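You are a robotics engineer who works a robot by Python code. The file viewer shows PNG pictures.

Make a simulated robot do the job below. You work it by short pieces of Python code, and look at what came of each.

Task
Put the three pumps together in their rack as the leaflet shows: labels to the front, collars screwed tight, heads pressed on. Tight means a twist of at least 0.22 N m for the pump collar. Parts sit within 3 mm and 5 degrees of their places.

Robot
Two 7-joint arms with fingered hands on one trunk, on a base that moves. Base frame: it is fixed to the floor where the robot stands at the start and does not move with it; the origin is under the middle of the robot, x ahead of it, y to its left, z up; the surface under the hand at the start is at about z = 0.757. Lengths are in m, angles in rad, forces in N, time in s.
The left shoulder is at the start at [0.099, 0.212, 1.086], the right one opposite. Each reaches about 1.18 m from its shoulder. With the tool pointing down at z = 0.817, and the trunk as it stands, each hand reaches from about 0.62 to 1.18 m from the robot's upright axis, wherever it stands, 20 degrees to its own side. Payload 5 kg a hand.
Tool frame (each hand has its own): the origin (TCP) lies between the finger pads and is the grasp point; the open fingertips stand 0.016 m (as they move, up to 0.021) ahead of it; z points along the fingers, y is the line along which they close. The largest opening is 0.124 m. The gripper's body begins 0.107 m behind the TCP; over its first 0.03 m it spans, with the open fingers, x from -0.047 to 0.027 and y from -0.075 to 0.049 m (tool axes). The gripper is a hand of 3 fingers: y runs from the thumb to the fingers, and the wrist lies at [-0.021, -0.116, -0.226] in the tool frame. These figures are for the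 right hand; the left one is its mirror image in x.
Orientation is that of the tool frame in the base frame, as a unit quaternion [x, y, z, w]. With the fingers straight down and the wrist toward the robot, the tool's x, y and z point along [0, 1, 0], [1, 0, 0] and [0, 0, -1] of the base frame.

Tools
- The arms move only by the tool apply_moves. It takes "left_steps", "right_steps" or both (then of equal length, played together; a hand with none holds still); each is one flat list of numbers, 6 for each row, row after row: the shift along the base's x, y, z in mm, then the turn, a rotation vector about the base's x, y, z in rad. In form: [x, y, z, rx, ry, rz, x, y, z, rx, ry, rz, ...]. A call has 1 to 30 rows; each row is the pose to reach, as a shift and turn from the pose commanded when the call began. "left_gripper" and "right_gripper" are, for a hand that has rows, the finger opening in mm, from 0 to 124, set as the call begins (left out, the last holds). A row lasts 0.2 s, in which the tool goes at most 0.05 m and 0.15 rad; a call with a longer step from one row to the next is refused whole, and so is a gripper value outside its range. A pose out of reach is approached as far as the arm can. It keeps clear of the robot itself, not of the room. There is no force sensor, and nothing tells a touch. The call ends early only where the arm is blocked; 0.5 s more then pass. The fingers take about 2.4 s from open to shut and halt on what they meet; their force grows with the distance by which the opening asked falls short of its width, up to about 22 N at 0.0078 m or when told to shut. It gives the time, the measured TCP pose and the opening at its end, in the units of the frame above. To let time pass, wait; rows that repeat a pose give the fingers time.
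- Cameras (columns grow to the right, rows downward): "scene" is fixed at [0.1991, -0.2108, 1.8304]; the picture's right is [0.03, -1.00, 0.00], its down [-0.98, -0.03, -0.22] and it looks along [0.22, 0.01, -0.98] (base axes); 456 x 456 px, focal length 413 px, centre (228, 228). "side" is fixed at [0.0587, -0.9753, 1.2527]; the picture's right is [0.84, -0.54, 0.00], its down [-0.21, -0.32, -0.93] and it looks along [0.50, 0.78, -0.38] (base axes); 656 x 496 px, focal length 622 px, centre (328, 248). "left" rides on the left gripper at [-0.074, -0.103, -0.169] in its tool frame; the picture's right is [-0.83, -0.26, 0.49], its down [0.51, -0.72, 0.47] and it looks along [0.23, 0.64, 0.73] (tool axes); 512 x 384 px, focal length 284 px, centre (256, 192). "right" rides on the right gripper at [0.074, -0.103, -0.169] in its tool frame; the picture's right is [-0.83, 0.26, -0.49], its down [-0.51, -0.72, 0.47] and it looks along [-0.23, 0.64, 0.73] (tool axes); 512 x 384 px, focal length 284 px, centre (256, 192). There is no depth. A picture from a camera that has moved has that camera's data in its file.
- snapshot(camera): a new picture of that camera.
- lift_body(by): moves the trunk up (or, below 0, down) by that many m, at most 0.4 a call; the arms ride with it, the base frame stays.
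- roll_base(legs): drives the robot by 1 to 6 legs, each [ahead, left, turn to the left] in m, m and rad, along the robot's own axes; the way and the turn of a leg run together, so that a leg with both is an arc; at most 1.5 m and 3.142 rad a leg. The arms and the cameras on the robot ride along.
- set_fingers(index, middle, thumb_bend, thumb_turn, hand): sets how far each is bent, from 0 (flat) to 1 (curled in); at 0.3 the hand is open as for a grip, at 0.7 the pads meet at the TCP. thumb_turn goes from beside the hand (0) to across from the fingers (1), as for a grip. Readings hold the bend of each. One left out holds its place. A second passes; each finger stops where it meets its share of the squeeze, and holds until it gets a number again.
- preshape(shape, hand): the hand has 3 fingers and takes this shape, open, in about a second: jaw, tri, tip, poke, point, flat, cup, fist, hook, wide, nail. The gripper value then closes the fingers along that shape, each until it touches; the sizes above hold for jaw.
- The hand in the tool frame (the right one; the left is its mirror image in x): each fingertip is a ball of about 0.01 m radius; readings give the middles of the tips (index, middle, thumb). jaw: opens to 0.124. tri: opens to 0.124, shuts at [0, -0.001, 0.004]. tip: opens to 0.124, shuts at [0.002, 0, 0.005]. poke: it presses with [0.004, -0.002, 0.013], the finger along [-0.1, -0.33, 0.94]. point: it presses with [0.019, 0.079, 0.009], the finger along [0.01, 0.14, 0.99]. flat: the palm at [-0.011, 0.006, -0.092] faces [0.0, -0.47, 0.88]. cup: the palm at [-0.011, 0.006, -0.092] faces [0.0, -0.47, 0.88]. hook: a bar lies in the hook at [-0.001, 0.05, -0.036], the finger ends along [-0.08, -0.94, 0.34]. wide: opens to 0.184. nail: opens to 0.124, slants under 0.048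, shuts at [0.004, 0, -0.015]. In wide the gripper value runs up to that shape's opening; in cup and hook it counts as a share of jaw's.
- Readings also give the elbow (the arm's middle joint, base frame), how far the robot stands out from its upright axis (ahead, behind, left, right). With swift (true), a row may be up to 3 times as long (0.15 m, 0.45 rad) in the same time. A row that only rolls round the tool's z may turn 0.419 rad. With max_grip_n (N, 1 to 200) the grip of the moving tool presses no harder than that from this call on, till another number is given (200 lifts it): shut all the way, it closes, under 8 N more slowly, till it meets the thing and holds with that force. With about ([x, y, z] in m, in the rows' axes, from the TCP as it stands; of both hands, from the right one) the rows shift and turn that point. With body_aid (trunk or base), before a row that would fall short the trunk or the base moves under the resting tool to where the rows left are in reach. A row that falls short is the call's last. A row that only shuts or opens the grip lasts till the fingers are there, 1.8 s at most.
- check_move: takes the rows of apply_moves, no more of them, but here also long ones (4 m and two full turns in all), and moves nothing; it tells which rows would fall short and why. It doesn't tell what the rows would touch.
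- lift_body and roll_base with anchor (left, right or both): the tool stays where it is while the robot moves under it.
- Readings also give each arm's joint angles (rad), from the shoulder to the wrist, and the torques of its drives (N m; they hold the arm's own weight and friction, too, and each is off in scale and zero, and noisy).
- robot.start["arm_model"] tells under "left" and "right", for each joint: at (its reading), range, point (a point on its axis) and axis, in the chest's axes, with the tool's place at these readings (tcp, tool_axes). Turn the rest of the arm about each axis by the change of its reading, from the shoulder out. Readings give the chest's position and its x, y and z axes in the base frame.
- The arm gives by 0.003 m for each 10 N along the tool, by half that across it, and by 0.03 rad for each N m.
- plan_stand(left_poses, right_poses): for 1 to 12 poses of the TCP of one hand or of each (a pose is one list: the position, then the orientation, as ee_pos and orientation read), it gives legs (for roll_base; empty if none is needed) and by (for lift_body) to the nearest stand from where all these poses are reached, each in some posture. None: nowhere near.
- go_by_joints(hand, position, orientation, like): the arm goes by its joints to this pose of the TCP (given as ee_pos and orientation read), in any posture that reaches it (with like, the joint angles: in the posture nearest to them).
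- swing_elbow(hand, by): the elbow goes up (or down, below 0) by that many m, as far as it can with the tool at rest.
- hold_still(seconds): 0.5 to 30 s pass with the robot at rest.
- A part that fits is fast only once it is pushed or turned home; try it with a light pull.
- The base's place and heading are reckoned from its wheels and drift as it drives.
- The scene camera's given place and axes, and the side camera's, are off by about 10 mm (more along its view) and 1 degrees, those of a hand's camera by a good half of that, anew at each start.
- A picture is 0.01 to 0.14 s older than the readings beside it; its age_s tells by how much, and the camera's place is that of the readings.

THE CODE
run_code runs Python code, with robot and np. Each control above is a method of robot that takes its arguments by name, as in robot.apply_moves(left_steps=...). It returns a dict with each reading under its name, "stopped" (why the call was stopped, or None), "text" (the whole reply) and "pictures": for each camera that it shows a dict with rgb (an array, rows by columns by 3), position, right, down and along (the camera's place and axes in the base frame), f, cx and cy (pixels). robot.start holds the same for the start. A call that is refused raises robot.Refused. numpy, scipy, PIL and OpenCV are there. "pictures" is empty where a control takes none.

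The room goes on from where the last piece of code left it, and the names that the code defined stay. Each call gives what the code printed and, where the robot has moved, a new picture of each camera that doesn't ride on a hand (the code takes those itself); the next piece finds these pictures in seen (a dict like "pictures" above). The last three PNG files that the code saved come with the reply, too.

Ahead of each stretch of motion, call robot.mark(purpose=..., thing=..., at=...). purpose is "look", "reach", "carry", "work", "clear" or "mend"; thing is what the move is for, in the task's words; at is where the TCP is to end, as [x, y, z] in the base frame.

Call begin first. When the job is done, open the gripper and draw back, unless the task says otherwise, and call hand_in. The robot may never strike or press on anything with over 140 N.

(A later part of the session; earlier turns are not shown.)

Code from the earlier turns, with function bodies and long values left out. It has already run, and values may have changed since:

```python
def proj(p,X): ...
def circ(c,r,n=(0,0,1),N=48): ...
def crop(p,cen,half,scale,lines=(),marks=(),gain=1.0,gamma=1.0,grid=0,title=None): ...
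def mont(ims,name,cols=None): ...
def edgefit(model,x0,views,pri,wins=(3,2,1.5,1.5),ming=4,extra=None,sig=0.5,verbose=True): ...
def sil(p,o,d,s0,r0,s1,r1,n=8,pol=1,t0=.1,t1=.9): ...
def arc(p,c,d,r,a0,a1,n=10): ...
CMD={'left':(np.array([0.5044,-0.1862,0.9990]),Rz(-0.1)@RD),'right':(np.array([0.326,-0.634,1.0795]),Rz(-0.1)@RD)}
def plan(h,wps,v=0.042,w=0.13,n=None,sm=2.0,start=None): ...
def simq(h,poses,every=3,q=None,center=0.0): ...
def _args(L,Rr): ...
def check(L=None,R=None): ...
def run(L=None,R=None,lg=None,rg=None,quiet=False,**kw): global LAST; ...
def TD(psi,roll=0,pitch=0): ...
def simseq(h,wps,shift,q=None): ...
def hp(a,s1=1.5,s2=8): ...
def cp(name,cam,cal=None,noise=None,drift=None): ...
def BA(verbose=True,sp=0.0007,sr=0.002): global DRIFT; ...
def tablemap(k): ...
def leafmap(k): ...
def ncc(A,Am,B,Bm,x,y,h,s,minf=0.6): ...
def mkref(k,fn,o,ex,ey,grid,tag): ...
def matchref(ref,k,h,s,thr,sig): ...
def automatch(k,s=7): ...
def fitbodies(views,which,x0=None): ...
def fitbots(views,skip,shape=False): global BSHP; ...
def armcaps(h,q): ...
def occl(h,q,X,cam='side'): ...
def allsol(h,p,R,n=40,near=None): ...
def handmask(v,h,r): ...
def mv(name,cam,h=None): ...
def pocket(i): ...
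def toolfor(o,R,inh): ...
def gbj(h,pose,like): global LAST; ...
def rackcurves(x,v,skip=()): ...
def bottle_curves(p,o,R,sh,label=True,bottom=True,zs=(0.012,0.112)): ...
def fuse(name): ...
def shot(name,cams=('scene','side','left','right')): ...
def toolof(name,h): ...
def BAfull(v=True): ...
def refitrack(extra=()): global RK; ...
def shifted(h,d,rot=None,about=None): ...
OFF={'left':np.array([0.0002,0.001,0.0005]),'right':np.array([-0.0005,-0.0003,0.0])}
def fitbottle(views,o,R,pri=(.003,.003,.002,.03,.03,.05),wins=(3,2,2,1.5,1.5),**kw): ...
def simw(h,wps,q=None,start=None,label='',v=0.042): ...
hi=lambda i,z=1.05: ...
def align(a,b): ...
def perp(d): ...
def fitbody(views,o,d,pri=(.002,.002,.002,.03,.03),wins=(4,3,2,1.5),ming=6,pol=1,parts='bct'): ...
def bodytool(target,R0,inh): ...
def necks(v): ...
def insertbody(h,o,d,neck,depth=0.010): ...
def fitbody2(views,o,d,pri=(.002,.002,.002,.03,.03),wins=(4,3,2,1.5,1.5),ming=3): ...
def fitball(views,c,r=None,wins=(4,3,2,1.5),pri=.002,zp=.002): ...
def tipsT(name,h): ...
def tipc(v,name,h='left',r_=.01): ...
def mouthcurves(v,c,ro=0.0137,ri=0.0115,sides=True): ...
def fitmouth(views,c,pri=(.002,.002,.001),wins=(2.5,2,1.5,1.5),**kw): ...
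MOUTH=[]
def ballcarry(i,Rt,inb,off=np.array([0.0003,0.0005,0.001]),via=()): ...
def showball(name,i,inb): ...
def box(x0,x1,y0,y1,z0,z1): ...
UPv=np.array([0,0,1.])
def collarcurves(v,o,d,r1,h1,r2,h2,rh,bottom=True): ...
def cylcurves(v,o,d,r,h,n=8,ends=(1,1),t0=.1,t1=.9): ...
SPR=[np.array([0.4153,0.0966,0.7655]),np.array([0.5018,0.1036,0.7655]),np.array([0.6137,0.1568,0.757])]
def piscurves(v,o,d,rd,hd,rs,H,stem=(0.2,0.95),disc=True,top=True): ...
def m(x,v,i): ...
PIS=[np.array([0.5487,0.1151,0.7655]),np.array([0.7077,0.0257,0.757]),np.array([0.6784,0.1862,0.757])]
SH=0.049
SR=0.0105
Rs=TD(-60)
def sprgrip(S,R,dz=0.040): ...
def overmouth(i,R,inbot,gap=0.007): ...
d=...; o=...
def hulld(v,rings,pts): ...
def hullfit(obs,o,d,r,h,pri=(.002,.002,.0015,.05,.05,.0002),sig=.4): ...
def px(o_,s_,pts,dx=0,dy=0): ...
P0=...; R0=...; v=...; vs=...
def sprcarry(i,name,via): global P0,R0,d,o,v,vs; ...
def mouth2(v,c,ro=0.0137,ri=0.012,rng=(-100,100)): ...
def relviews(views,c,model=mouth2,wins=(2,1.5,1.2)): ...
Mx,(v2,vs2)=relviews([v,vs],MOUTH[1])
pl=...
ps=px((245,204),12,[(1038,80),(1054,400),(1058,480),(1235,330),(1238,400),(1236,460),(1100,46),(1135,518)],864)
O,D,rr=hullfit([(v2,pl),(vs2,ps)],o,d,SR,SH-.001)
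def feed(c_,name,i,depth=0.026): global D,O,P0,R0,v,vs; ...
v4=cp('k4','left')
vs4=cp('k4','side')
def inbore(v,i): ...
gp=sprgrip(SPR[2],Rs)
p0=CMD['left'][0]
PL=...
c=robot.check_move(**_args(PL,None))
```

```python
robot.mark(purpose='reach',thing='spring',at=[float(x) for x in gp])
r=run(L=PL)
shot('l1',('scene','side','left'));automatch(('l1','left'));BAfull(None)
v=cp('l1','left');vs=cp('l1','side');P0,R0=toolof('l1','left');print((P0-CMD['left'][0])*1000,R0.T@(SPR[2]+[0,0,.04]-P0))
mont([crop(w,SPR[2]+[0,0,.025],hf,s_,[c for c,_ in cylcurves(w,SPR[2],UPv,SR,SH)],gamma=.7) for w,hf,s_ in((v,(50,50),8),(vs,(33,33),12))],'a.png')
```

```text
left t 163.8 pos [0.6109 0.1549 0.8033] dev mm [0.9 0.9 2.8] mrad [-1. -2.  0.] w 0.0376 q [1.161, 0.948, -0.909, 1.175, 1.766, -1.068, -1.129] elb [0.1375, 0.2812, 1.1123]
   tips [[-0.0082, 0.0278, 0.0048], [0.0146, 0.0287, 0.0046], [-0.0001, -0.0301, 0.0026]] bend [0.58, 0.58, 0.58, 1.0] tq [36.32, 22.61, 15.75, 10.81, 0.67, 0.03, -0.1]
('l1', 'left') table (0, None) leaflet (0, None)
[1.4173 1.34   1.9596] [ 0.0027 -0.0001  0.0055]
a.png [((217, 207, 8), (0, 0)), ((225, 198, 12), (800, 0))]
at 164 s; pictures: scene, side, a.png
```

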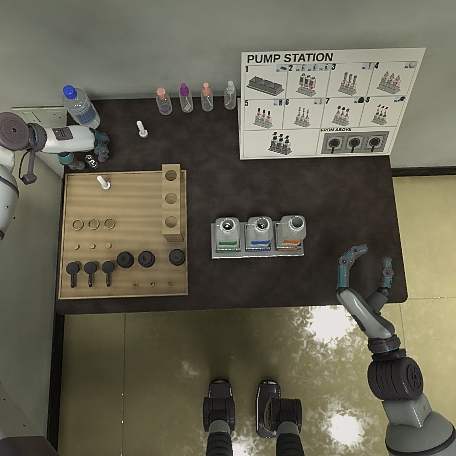

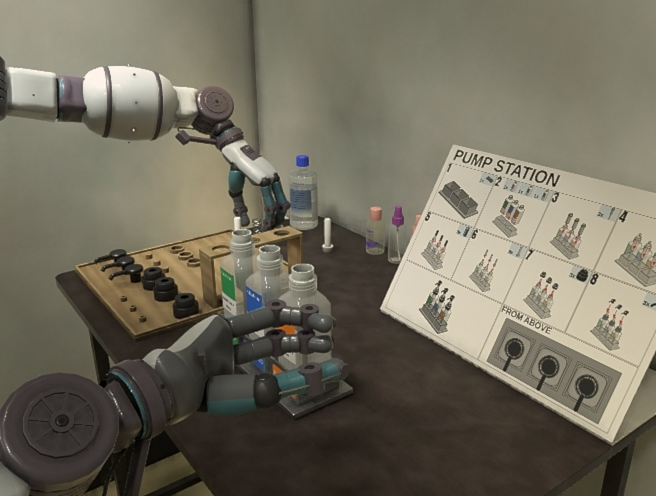

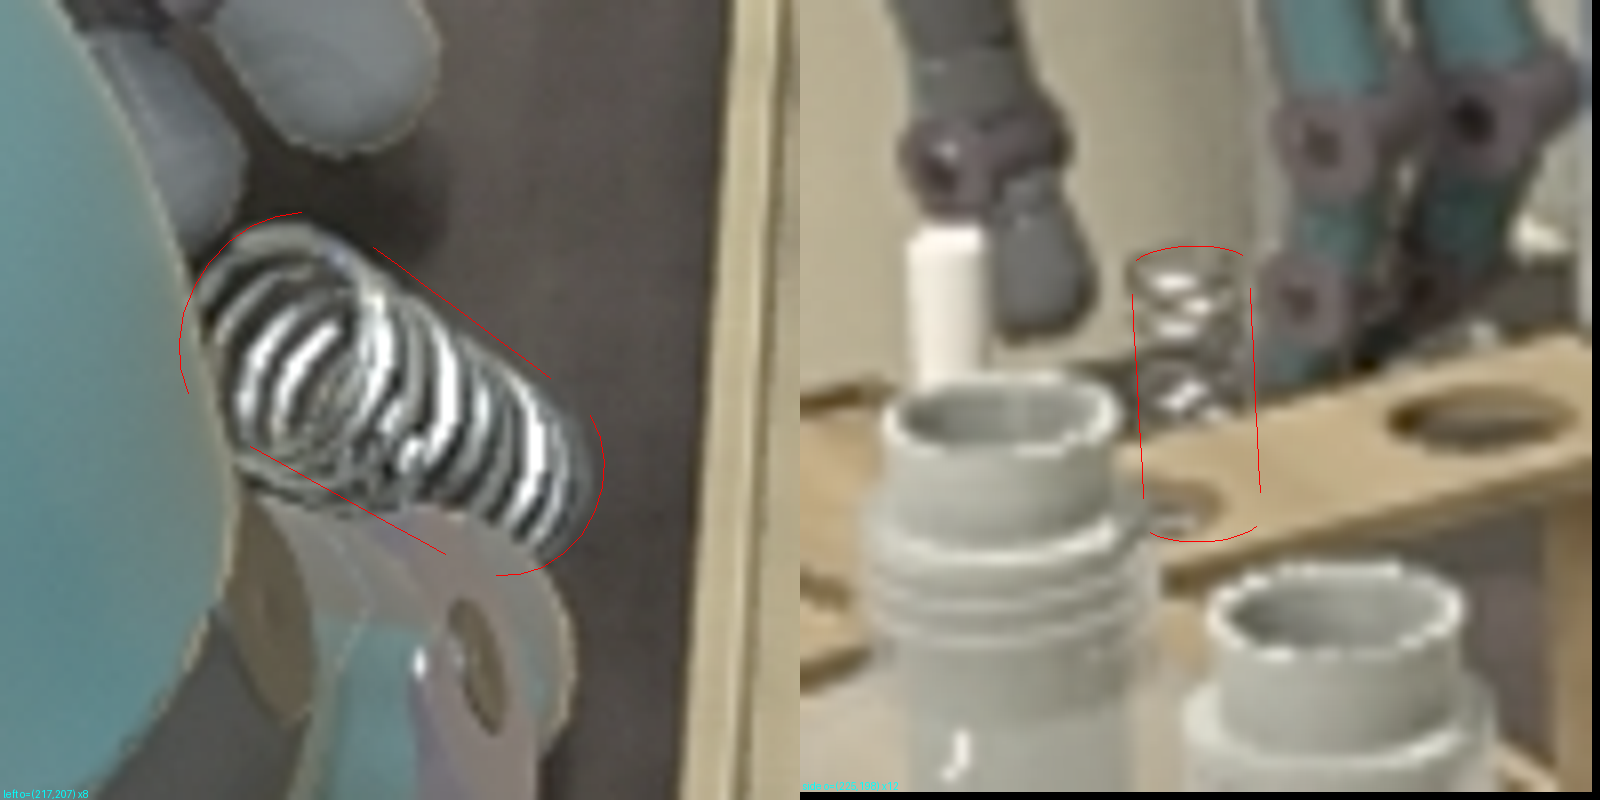

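```python
r=run(L=[CMD['left']]*4,lg=0,max_grip_n=5)
inbot=np.array([0.0048,-0.0015,0.045])
if 0.005<r['left_gripper_width']<0.016:sprcarry(2,'l2',[((0.605,0.115,0.905),Rs,0.045),((0.50,-0.17,1.003),Rs,0.048)])
```

```text
left t 165.6 pos [0.6107 0.1546 0.8034] dev mm [0.7 0.6 2.9] mrad [ 1. -2.  0.] w 0.0114 q [1.161, 0.949, -0.909, 1.176, 1.766, -1.066, -1.127] elb [0.1383, 0.284, 1.1119]
   tips [[-0.0077, 0.0111, 0.0054], [0.016, 0.0148, 0.005], [0.0005, -0.0194, 0.0024]] bend [0.69, 0.67, 0.64, 1.0] tq [36.19, 21.77, 15.39, 10.9, 0.79, -0.02, -0.1]
[ 0.4109 -0.3765  0.9903] 18
l 3 [0.605 0.12  0.89 ] [ 1.23  1.01 -0.91  1.36  1.73 -1.11 -0.94] err 0.0 marg 0.89 elb [0.13 0.3  1.14]
l 7 [ 0.548 -0.041  0.959] [ 1.28  1.03 -0.97  1.77  1.54 -1.07 -0.47] err 0.0 marg 0.74 elb [0.13 0.3  1.16]
l 11 [ 0.483 -0.209  1.003] [ 1.36  0.87 -1.03  2.03  1.29 -1.15 -0.02] err 0.0 marg 0.48 elb [0.19 0.26 1.14]
l 15 [ 0.414 -0.364  1.002] [ 1.38  0.61 -1.14  2.14  1.03 -1.26  0.33] err 0.0 marg 0.37 elb [0.26 0.16 1.11]
l 17 [ 0.411 -0.377  0.99 ] [ 1.37  0.59 -1.16  2.13  1.   -1.26  0.35] err 0.0 marg 0.38 elb [0.26 0.15 1.1 ]
every row is in reach
left fingertips at the last pose, as now bent (base frame): [[0.409, -0.389, 0.986], [0.431, -0.38, 0.986], [0.401, -0.359, 0.988]]
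left t 169.7 pos [ 0.4114 -0.3765  0.992 ] dev mm [0.5 0.  1.7] mrad [ 1. -2.  0.] w 0.0114 q [1.363, 0.585, -1.145, 2.133, 0.995, -1.274, 0.344] elb [0.2639, 0.1451, 1.0949]
   tips [[-0.0093, 0.0116, 0.0045], [0.0146, 0.0139, 0.005], [-0.0016, -0.0185, 0.0035]] bend [0.69, 0.67, 0.64, 1.0] tq [35.65, 4.23, 15.13, 10.83, -0.66, 0.89, -0.14]
('l2', 'left') table (16, array([ 0.4, -2.1])) leaflet (5, array([ 0.8, -2.2]))
[0.5161 0.6627 1.4368]
c.png [((232, 226, 12), (0, 0)), ((278, 222, 12), (864, 0))]
a.png [((223, 215, 8), (0, 0)), ((269, 221, 12), (800, 0))]
at 170 s; pictures: scene, side, c.png, a.png
```

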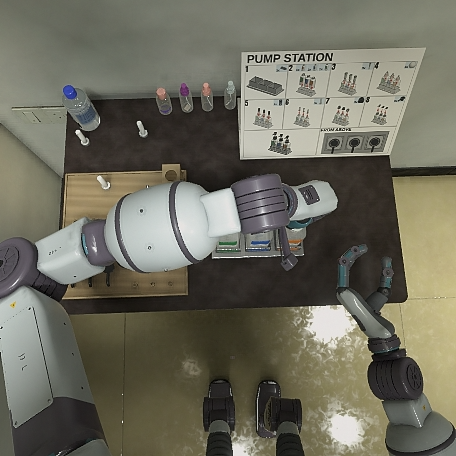

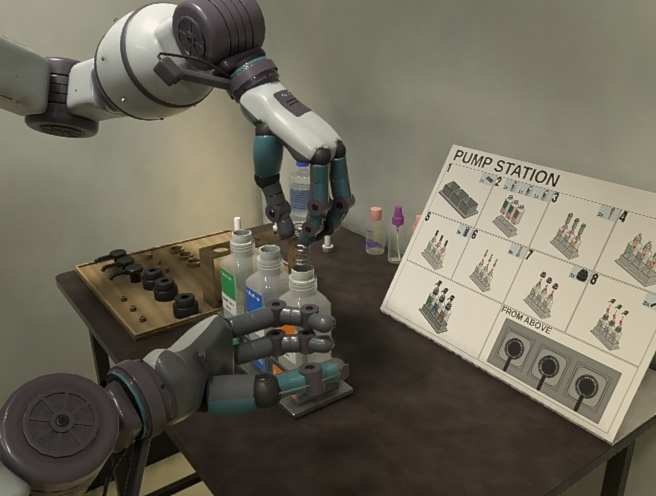

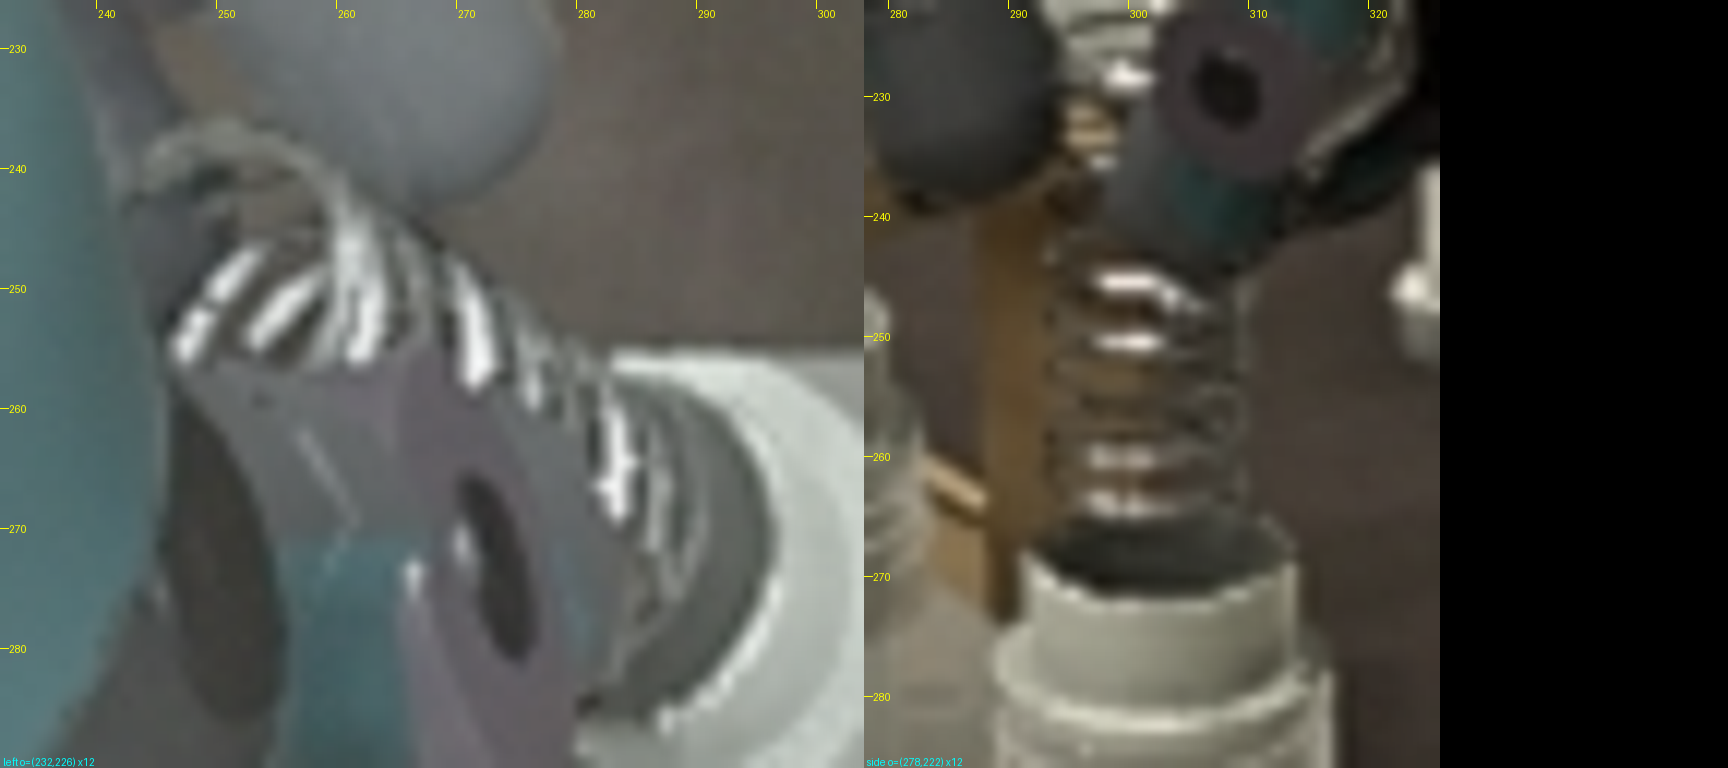

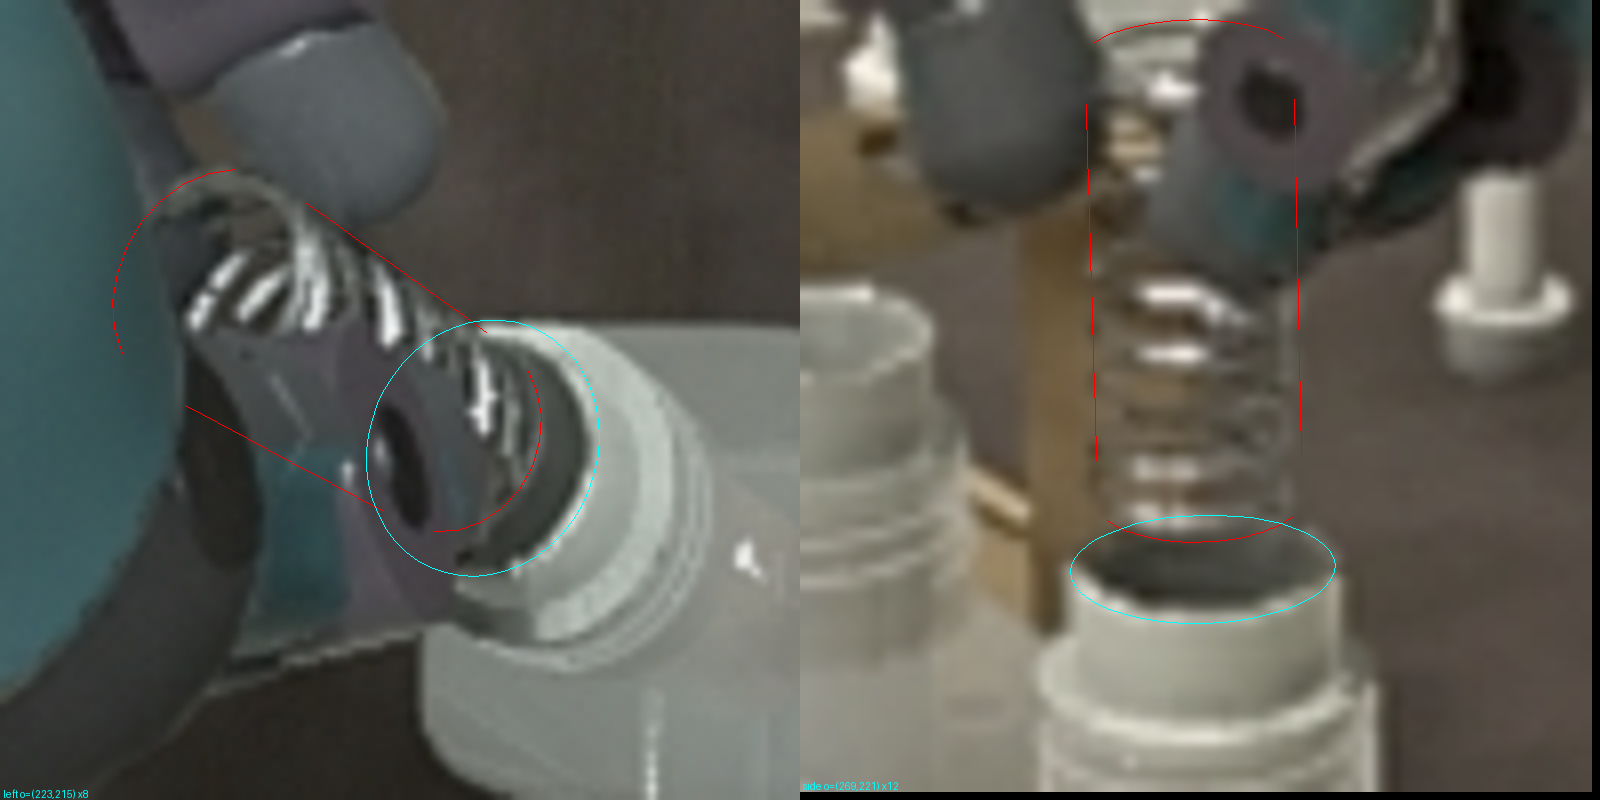

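```python
Mx,(v2,vs2)=relviews([v,vs],MOUTH[2])
pl=px((232,226),12,[(143,152),(175,125),(220,115),(265,128),(310,152),(360,200),(415,232),(470,264),(525,305),(565,335),(615,365),(660,395),(695,455),(707,520),(692,590),(655,630)])
ps=px((278,222),12,[(1045,258),(1044,322),(1044,372),(1044,420),(1044,470),(1254,295),(1250,350),(1250,410),(1250,480),(1110,22),(1120,518)],864)
O,D,rr=hullfit([(v2,pl),(vs2,ps)],o,d,SR,SH-.001);print(O,D,rr,'rel mouth',(O-Mx)*1000,'in tool',R0.T@(O-P0),R0.T@D)
MOUTH[2]=Mx
mont([crop(w,o+[0,0,.012],hf,s_,[c for c,_ in cylcurves(w,O,D,rr,SH)]+[(c,(0,255,255)) for c,_ in mouth2(w,Mx)],gamma=.8) for w,hf,s_ in((v2,(50,50),8),(vs2,(33,33),12))],'b.png')
e=(Mx-O)*[1,1,0]
if np.linalg.norm(e)<0.002:feed(e,'l3',2)
```

```text
fit [(19, 22, 0.33), (37, 38, 0.37)]
left shift px [0.42 0.32]
side shift px [ 0.51 -0.19]
mouth [ 0.4146 -0.3718  0.9394] [-0.1919  0.5999  0.0947]
res [-0.1  0.6  0.6 -0.1  0.1 -0.8 -0.3  0.1 -0.1 -0.2  0.2  0.3 -0.5 -0.2  0.1 -0.5  0.5  0.4  0.3  0.1  0.  -0.2 -0.3 -0.1  0.2 -1.8  0.8] sd [ 0.3  0.2  0.5  9.3 14.3  0.1]
[ 0.4136 -0.3711  0.9486] [ 0.0533 -0.0258  0.9982] 0.010520588373917629 rel mouth [-1.0083  0.7823  9.2059] in tool [ 0.0042 -0.003   0.0432] [ 0.0356  0.0476 -0.9982]
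b.png [((223, 215, 8), (0, 0)), ((270, 221, 12), (800, 0))]
left t 171.4 pos [ 0.4112 -0.3769  0.9656] dev mm [-0.7  0.4  1.3] mrad [ 1. -2.  0.] w 0.0114 q [1.335, 0.588, -1.171, 2.117, 0.958, -1.236, 0.333] elb [0.2533, 0.1459, 1.0836]
   tips [[-0.0093, 0.0116, 0.0045], [0.0146, 0.0139, 0.005], [-0.0016, -0.0185, 0.0035]] bend [0.69, 0.67, 0.64, 1.0] tq [35.31, 4.26, 15.56, 12.04, -0.6, 0.94, -0.05]
('l3', 'left') table (16, array([-0. , -1.9])) leaflet (4, array([ 0.6, -2.4]))
[-0.1476  0.298   0.7624]
a.png [((213, 210, 8), (0, 0)), ((269, 228, 12), (800, 0))]
at 171 s; pictures: scene, side, b.png, a.png
```

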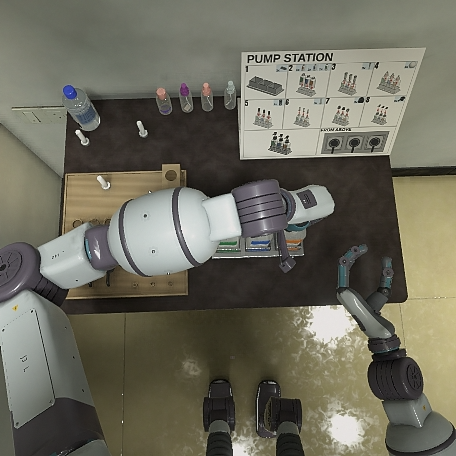

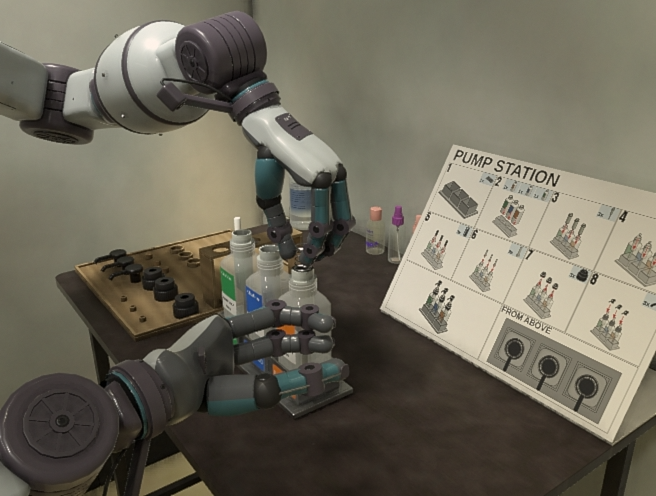

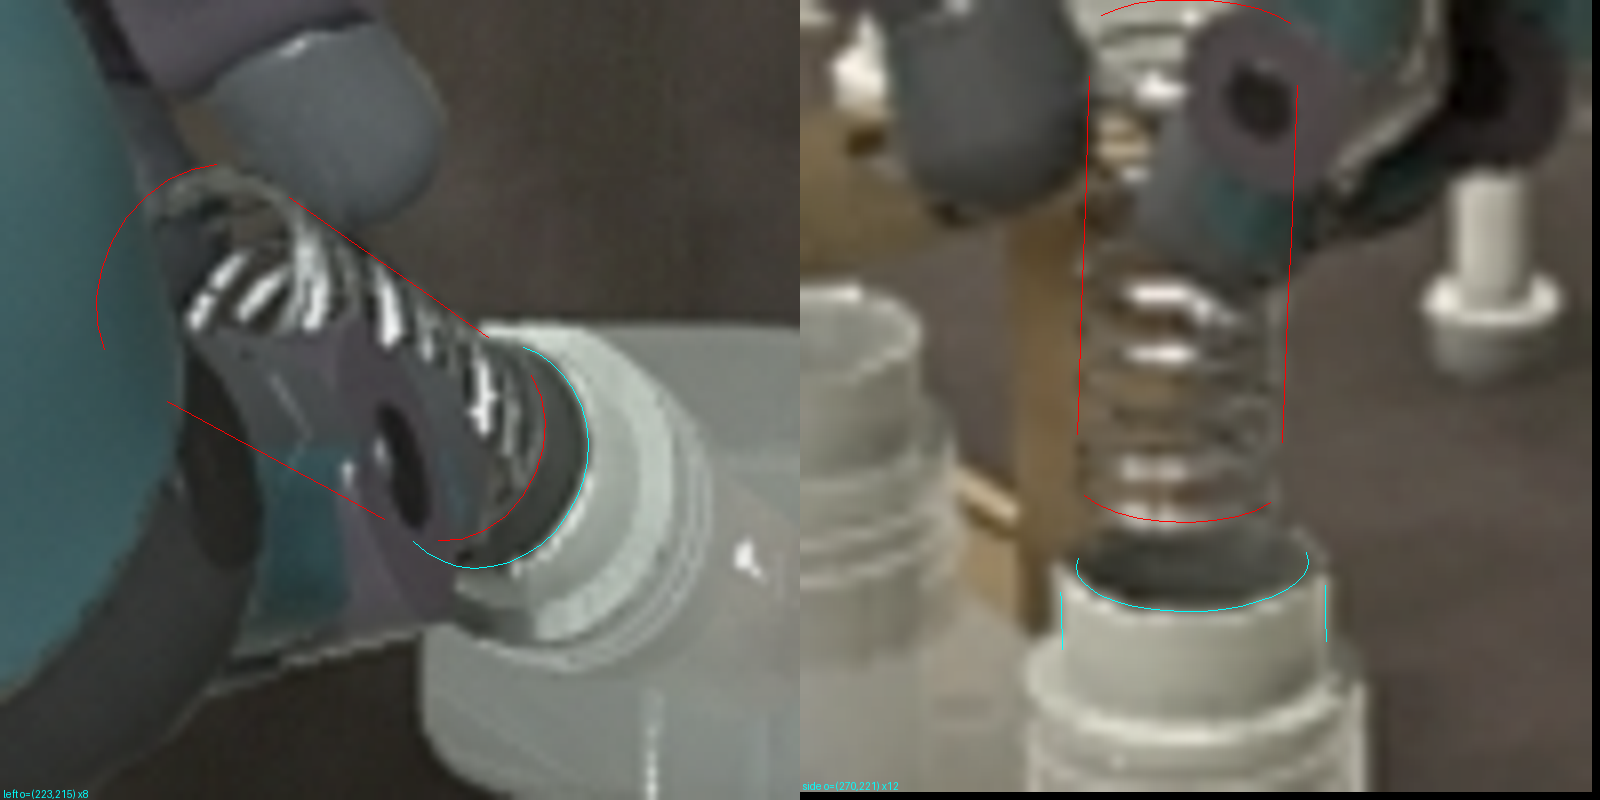

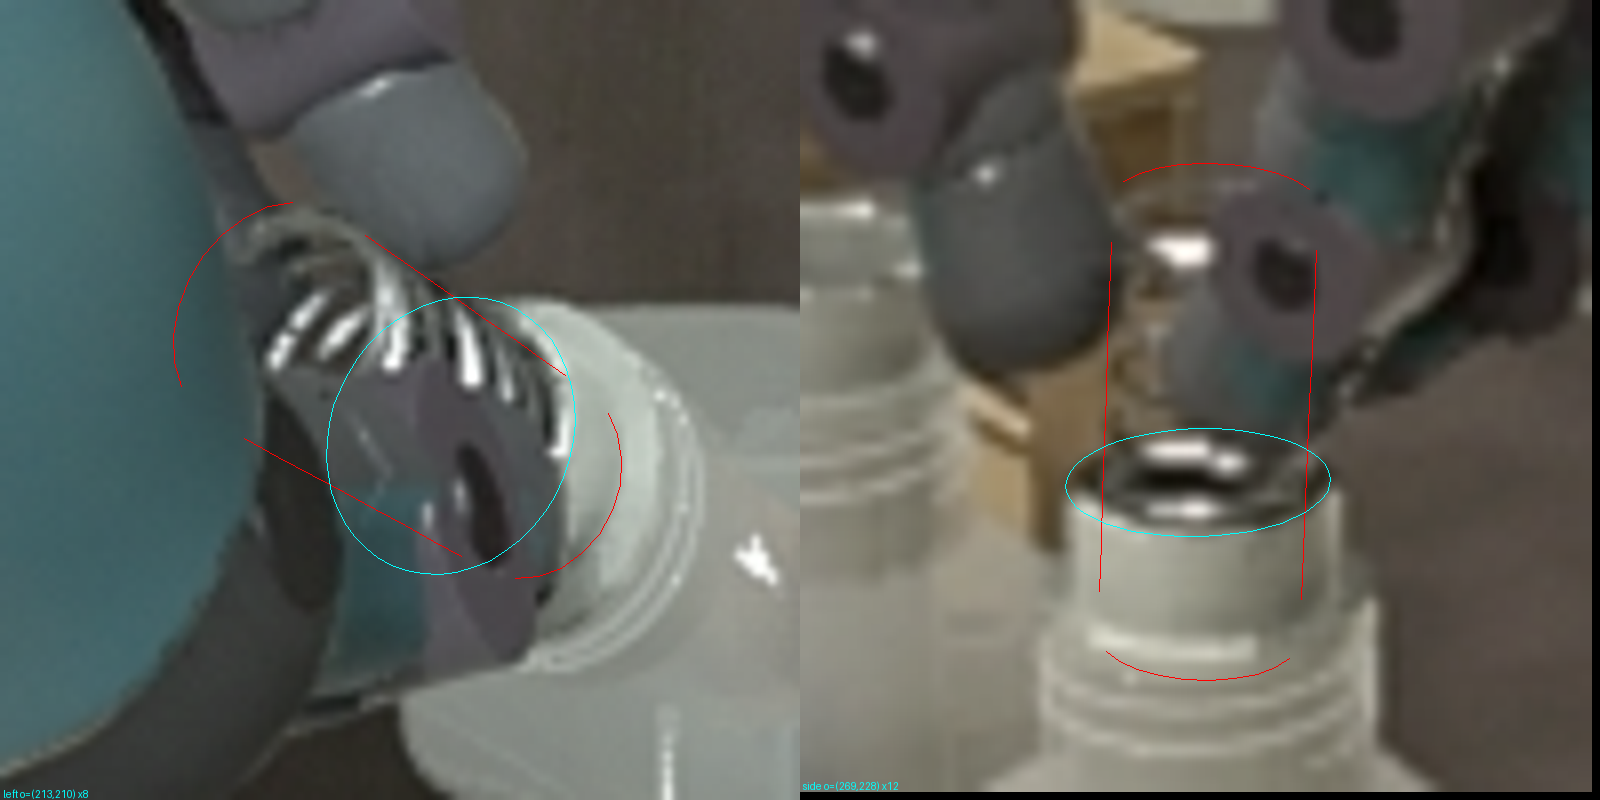

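```python
robot.mark(purpose='clear',thing='spring',at=[float(x) for x in CMD['left'][0]])
r=run(L=[CMD['left']]*2,lg=34)
shot('l4',('scene','side','left'));automatch(('l4','left'));BAfull(None)
v4=cp('l4','left');vs4=cp('l4','side')
mont([inbore(v4,2),inbore(vs4,2)],'b.png')
WB=np.array([0.74,0.185,0.757])
views=[cp('j1','side'),cp('j1','scene'),cp('i1','left'),cp('l1','left')]
def wb(v,c,r=.033):return [c_ for c_,_ in cylcurves(v,c,UPv,r,.12)]+[circ(c+[0,0,.168],.015)]
mont([crop(w,WB+[0,0,.07],(75,75),4,wb(w,WB),grid=20,gamma=.8) for w in views],'a.png',2)
```

```text
left t 173.0 pos [ 0.4112 -0.3766  0.9656] dev mm [-0.7  0.7  1.3] mrad [ 1. -2.  0.] w 0.0341 q [1.335, 0.588, -1.171, 2.117, 0.958, -1.236, 0.333] elb [0.2533, 0.1503, 1.0827]
   tips [[-0.0086, 0.0257, 0.0046], [0.0149, 0.0267, 0.0048], [0.0004, -0.0283, 0.0039]] bend [0.59, 0.59, 0.59, 1.0] tq [36.36, 3.86, 14.95, 11.56, -0.67, 0.84, -0.14]
('l4', 'left') table (16, array([-0. , -1.9])) leaflet (3, array([ 0.5, -2.4]))
b.png [((223, 220, 8), (0, 0)), ((262, 221, 8), (640, 0))]
a.png [((226, 122, 4), (0, 0)), ((6, 36, 4), (600, 0)), ((66, -35, 4), (0, 600)), ((33, 192, 4), (600, 600))]
at 173 s; pictures: scene, side, b.png, a.png
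```

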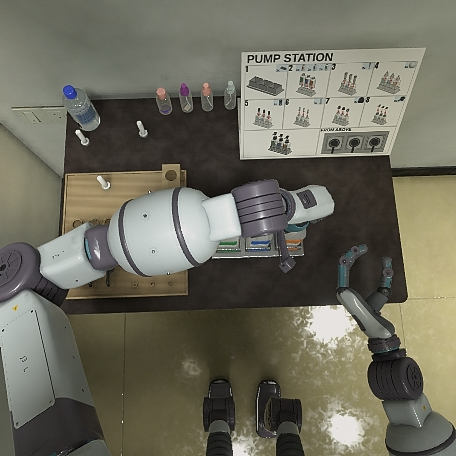

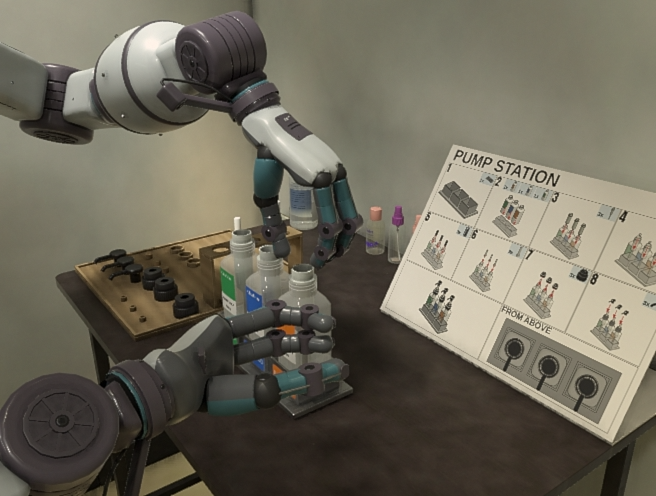

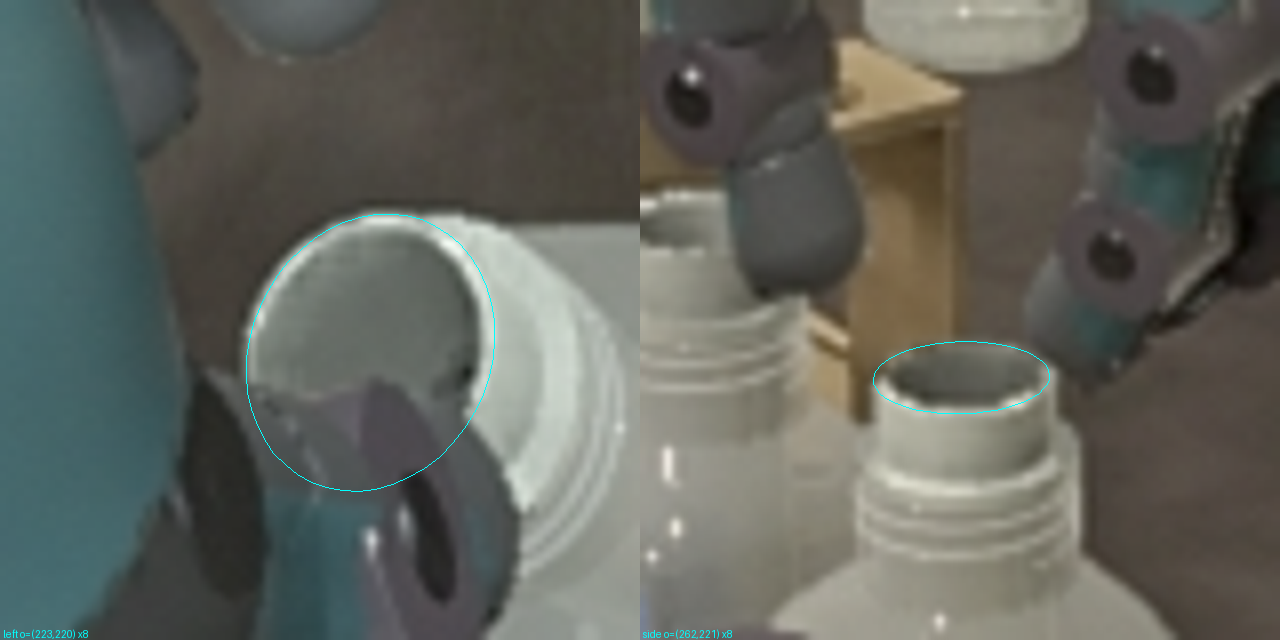

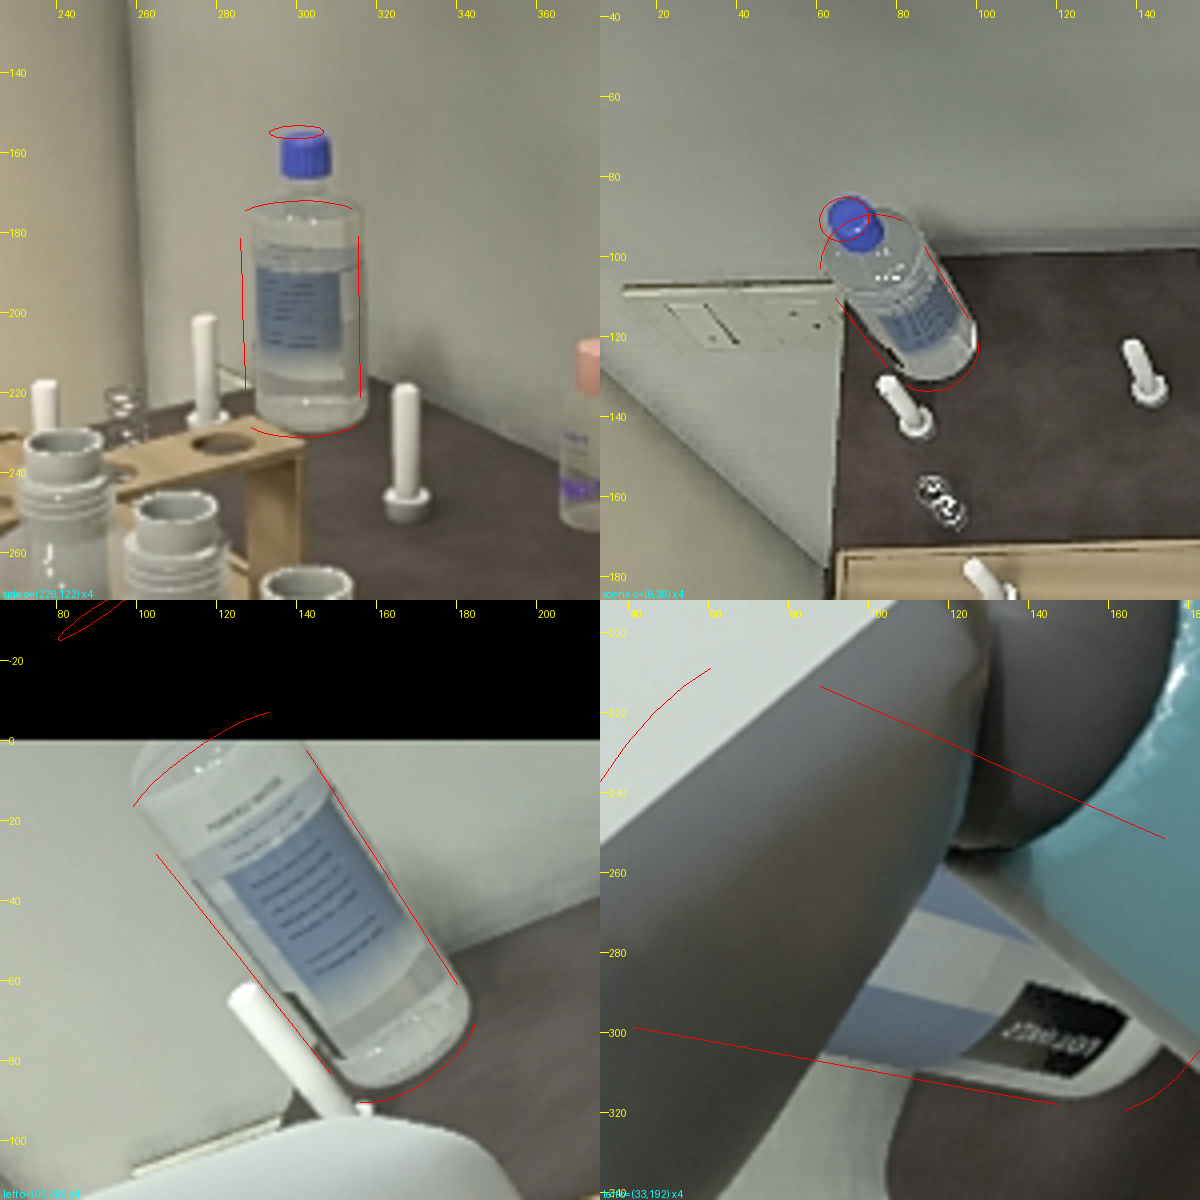

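```python
PD=(0.011,0.0115,0.006,0.070);INP=np.array([0.004,-0.0005,0.0045]);GH=0.053
def pisgrip(S,R):return S+[0,0,GH]-R@INP-OFF['left']
OFF['left']=np.array([0.0005,0.0005,0.0012])
gp=pisgrip(PIS[0],Rs);p0=CMD['left'][0]
PL=plan('left',[(p0+[0.003,0.008,0.012],None,0.02),((0.48,-0.12,0.965),Rs,0.048),(gp+[-0.003,-0.02,0.08],Rs,0.048),(gp+[0,0,0.04],Rs,0.035),(gp,Rs,0.02)],sm=1.5)
print(gp,len(PL));simq('left',PL,3)
c=robot.check_move(**_args(PL,None));print(c['text'])
def showpis(name,S):
    global v,vs,P0,R0
    shot(name,('scene','side','left'));automatch((name,'left'));BAfull(None)
    v=cp(name,'left');vs=cp(name,'side');P0,R0=toolof(name,'left');print((P0-CMD['left'][0])*1000,R0.T@(S+[0,0,GH]-P0))
    mont([crop(w,S+[0,0,.035],hf,s_,[c for c,_ in piscurves(w,S,UPv,*PD)],gamma=.8) for w,hf,s_ in((v,(50,50),8),(vs,(33,33),12))],'a.png')
if 'every row' in c['text']:
    robot.mark(purpose='reach',thing='piston',at=[float(x) for x in gp])
    r=run(L=PL,lg=30)
    showpis('m1',PIS[0])
    sc=cp('m1','scene');mont([crop(sc,m_,(10,10),20,gamma=.7) for m_ in MOUTH],'b.png')
```

```text
[0.545  0.1122 0.8218] 16
l 2 [ 0.433 -0.302  0.973] [ 1.33  0.74 -1.12  2.12  1.08 -1.18  0.21] err 0.0 marg 0.39 elb [0.22 0.21 1.11]
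l 5 [ 0.468 -0.165  0.967] [ 1.29  0.97 -1.05  2.05  1.31 -1.06 -0.09] err 0.0 marg 0.46 elb [0.15 0.29 1.15]
l 8 [ 0.505 -0.033  0.939] [ 1.24  1.11 -1.01  1.87  1.54 -0.99 -0.45] err 0.0 marg 0.64 elb [0.1  0.33 1.17]
l 11 [0.541 0.09  0.896] [ 1.19  1.15 -0.98  1.61  1.74 -1.   -0.82] err 0.0 marg 0.91 elb [0.08 0.33 1.17]
l 14 [0.545 0.112 0.828] [ 1.12  1.11 -0.99  1.49  1.77 -0.95 -0.95] err 0.0 marg 1.02 elb [0.08 0.32 1.15]
l 15 [0.545 0.112 0.822] [ 1.12  1.1  -0.99  1.48  1.77 -0.94 -0.96] err 0.0 marg 1.03 elb [0.08 0.32 1.14]
every row is in reach
left fingertips at the last pose, as now bent (base frame): [[0.55, 0.086, 0.818], [0.572, 0.097, 0.818], [0.531, 0.137, 0.819]]
left t 176.6 pos [0.5458 0.1123 0.8224] dev mm [0.8 0.1 0.6] mrad [ 1. -2.  0.] w 0.031 q [1.112, 1.101, -0.976, 1.487, 1.763, -0.946, -0.949] elb [0.0835, 0.3232, 1.14]
   tips [[-0.0098, 0.0241, 0.0054], [0.0158, 0.0253, 0.005], [-0.0012, -0.0264, 0.0039]] bend [0.61, 0.6, 0.6, 1.0] tq [31.29, 24.08, 17.03, 10.08, 0.61, 0.3, 0.01]
('m1', 'left') table (0, None) leaflet (0, None)
[1.2512 0.1719 0.8326] [ 0.0035 -0.0012  0.0041]
a.png [((218, 210, 8), (0, 0)), ((205, 201, 12), (800, 0))]
b.png [((218, 215, 20), (0, 0)), ((252, 214, 20), (400, 0)), ((287, 213, 20), (800, 0))]
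at 177 s; pictures: scene, side, a.png, b.png
```

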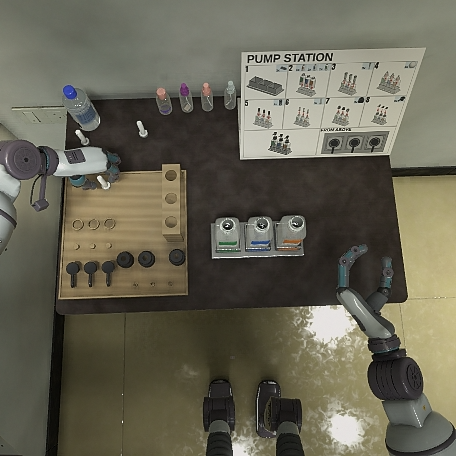

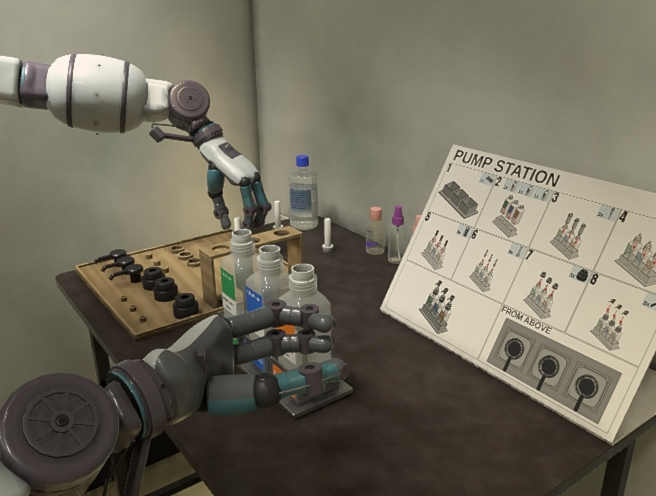

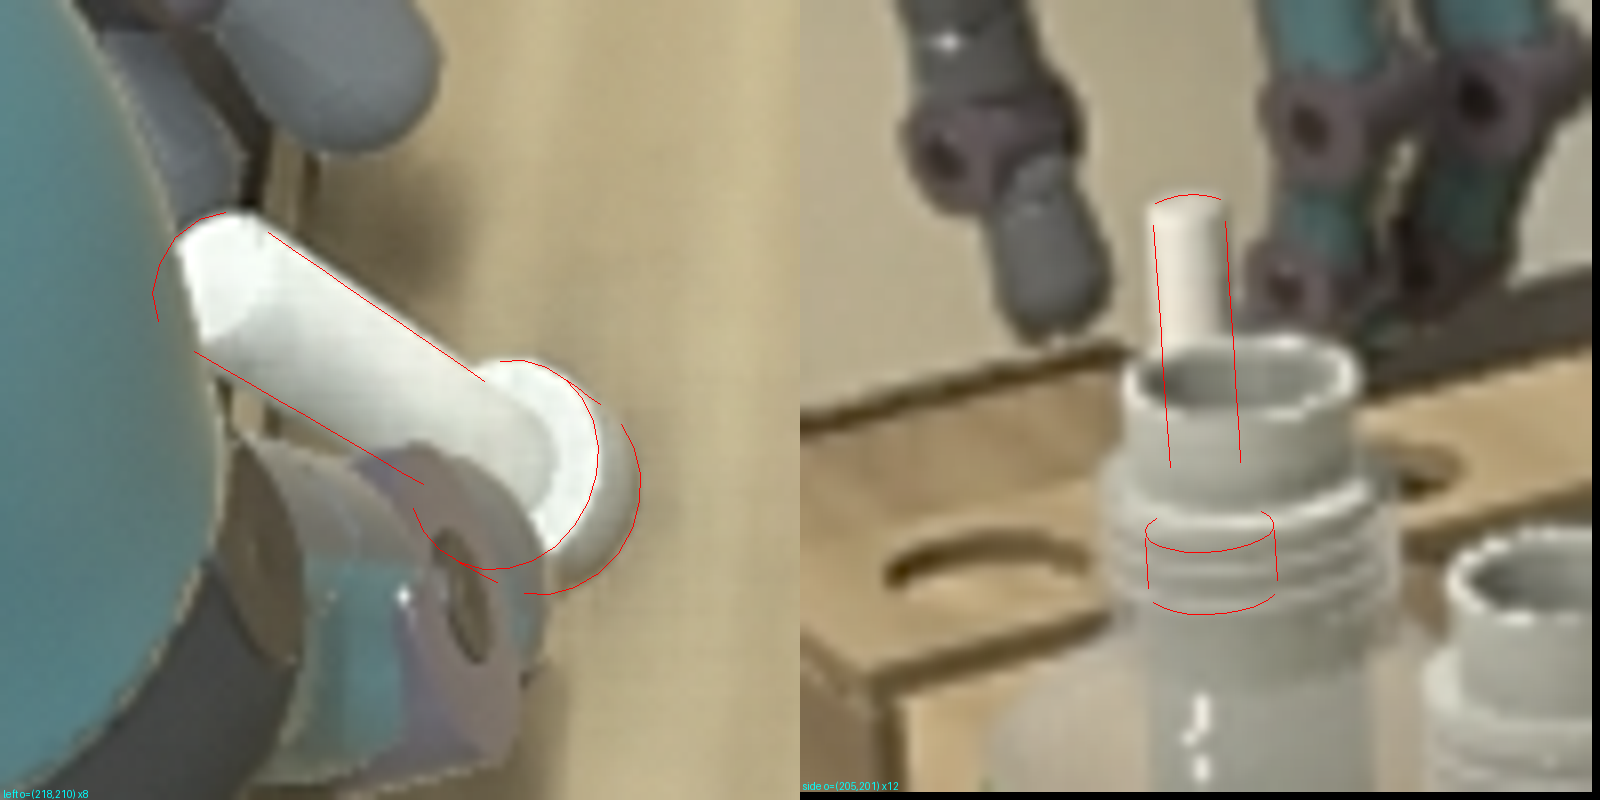

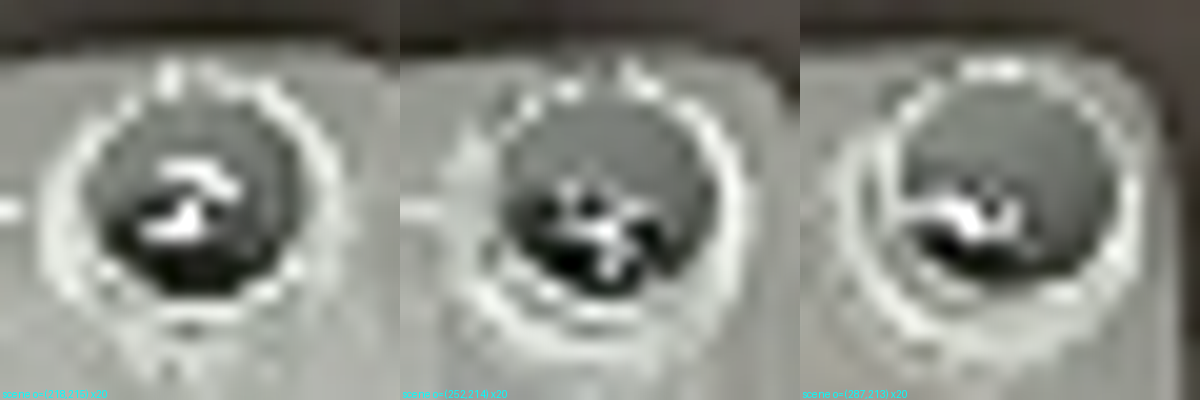

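```python
r=run(L=[CMD['left']]*4,lg=0,max_grip_n=5)
showpis('m2',PIS[0])
```

```text
left t 178.8 pos [0.5455 0.1122 0.8229] dev mm [0.5 0.  1.1] mrad [ 1. -2.  0.] w 0.0017 q [1.112, 1.103, -0.976, 1.489, 1.763, -0.944, -0.948] elb [0.0851, 0.3246, 1.1402]
   tips [[-0.0089, 0.0096, 0.0054], [0.016, 0.0099, 0.0049], [-0.0003, -0.0132, 0.0025]] bend [0.7, 0.69, 0.68, 1.0] tq [31.54, 23.19, 16.67, 9.62, 0.55, 0.15, -0.08]
('m2', 'left') table (0, None) leaflet (0, None)
[0.9561 0.0646 1.307 ] [ 0.0038 -0.0011  0.0046]
a.png [((218, 210, 8), (0, 0)), ((205, 201, 12), (800, 0))]
at 179 s; pictures: scene, side, a.png
```

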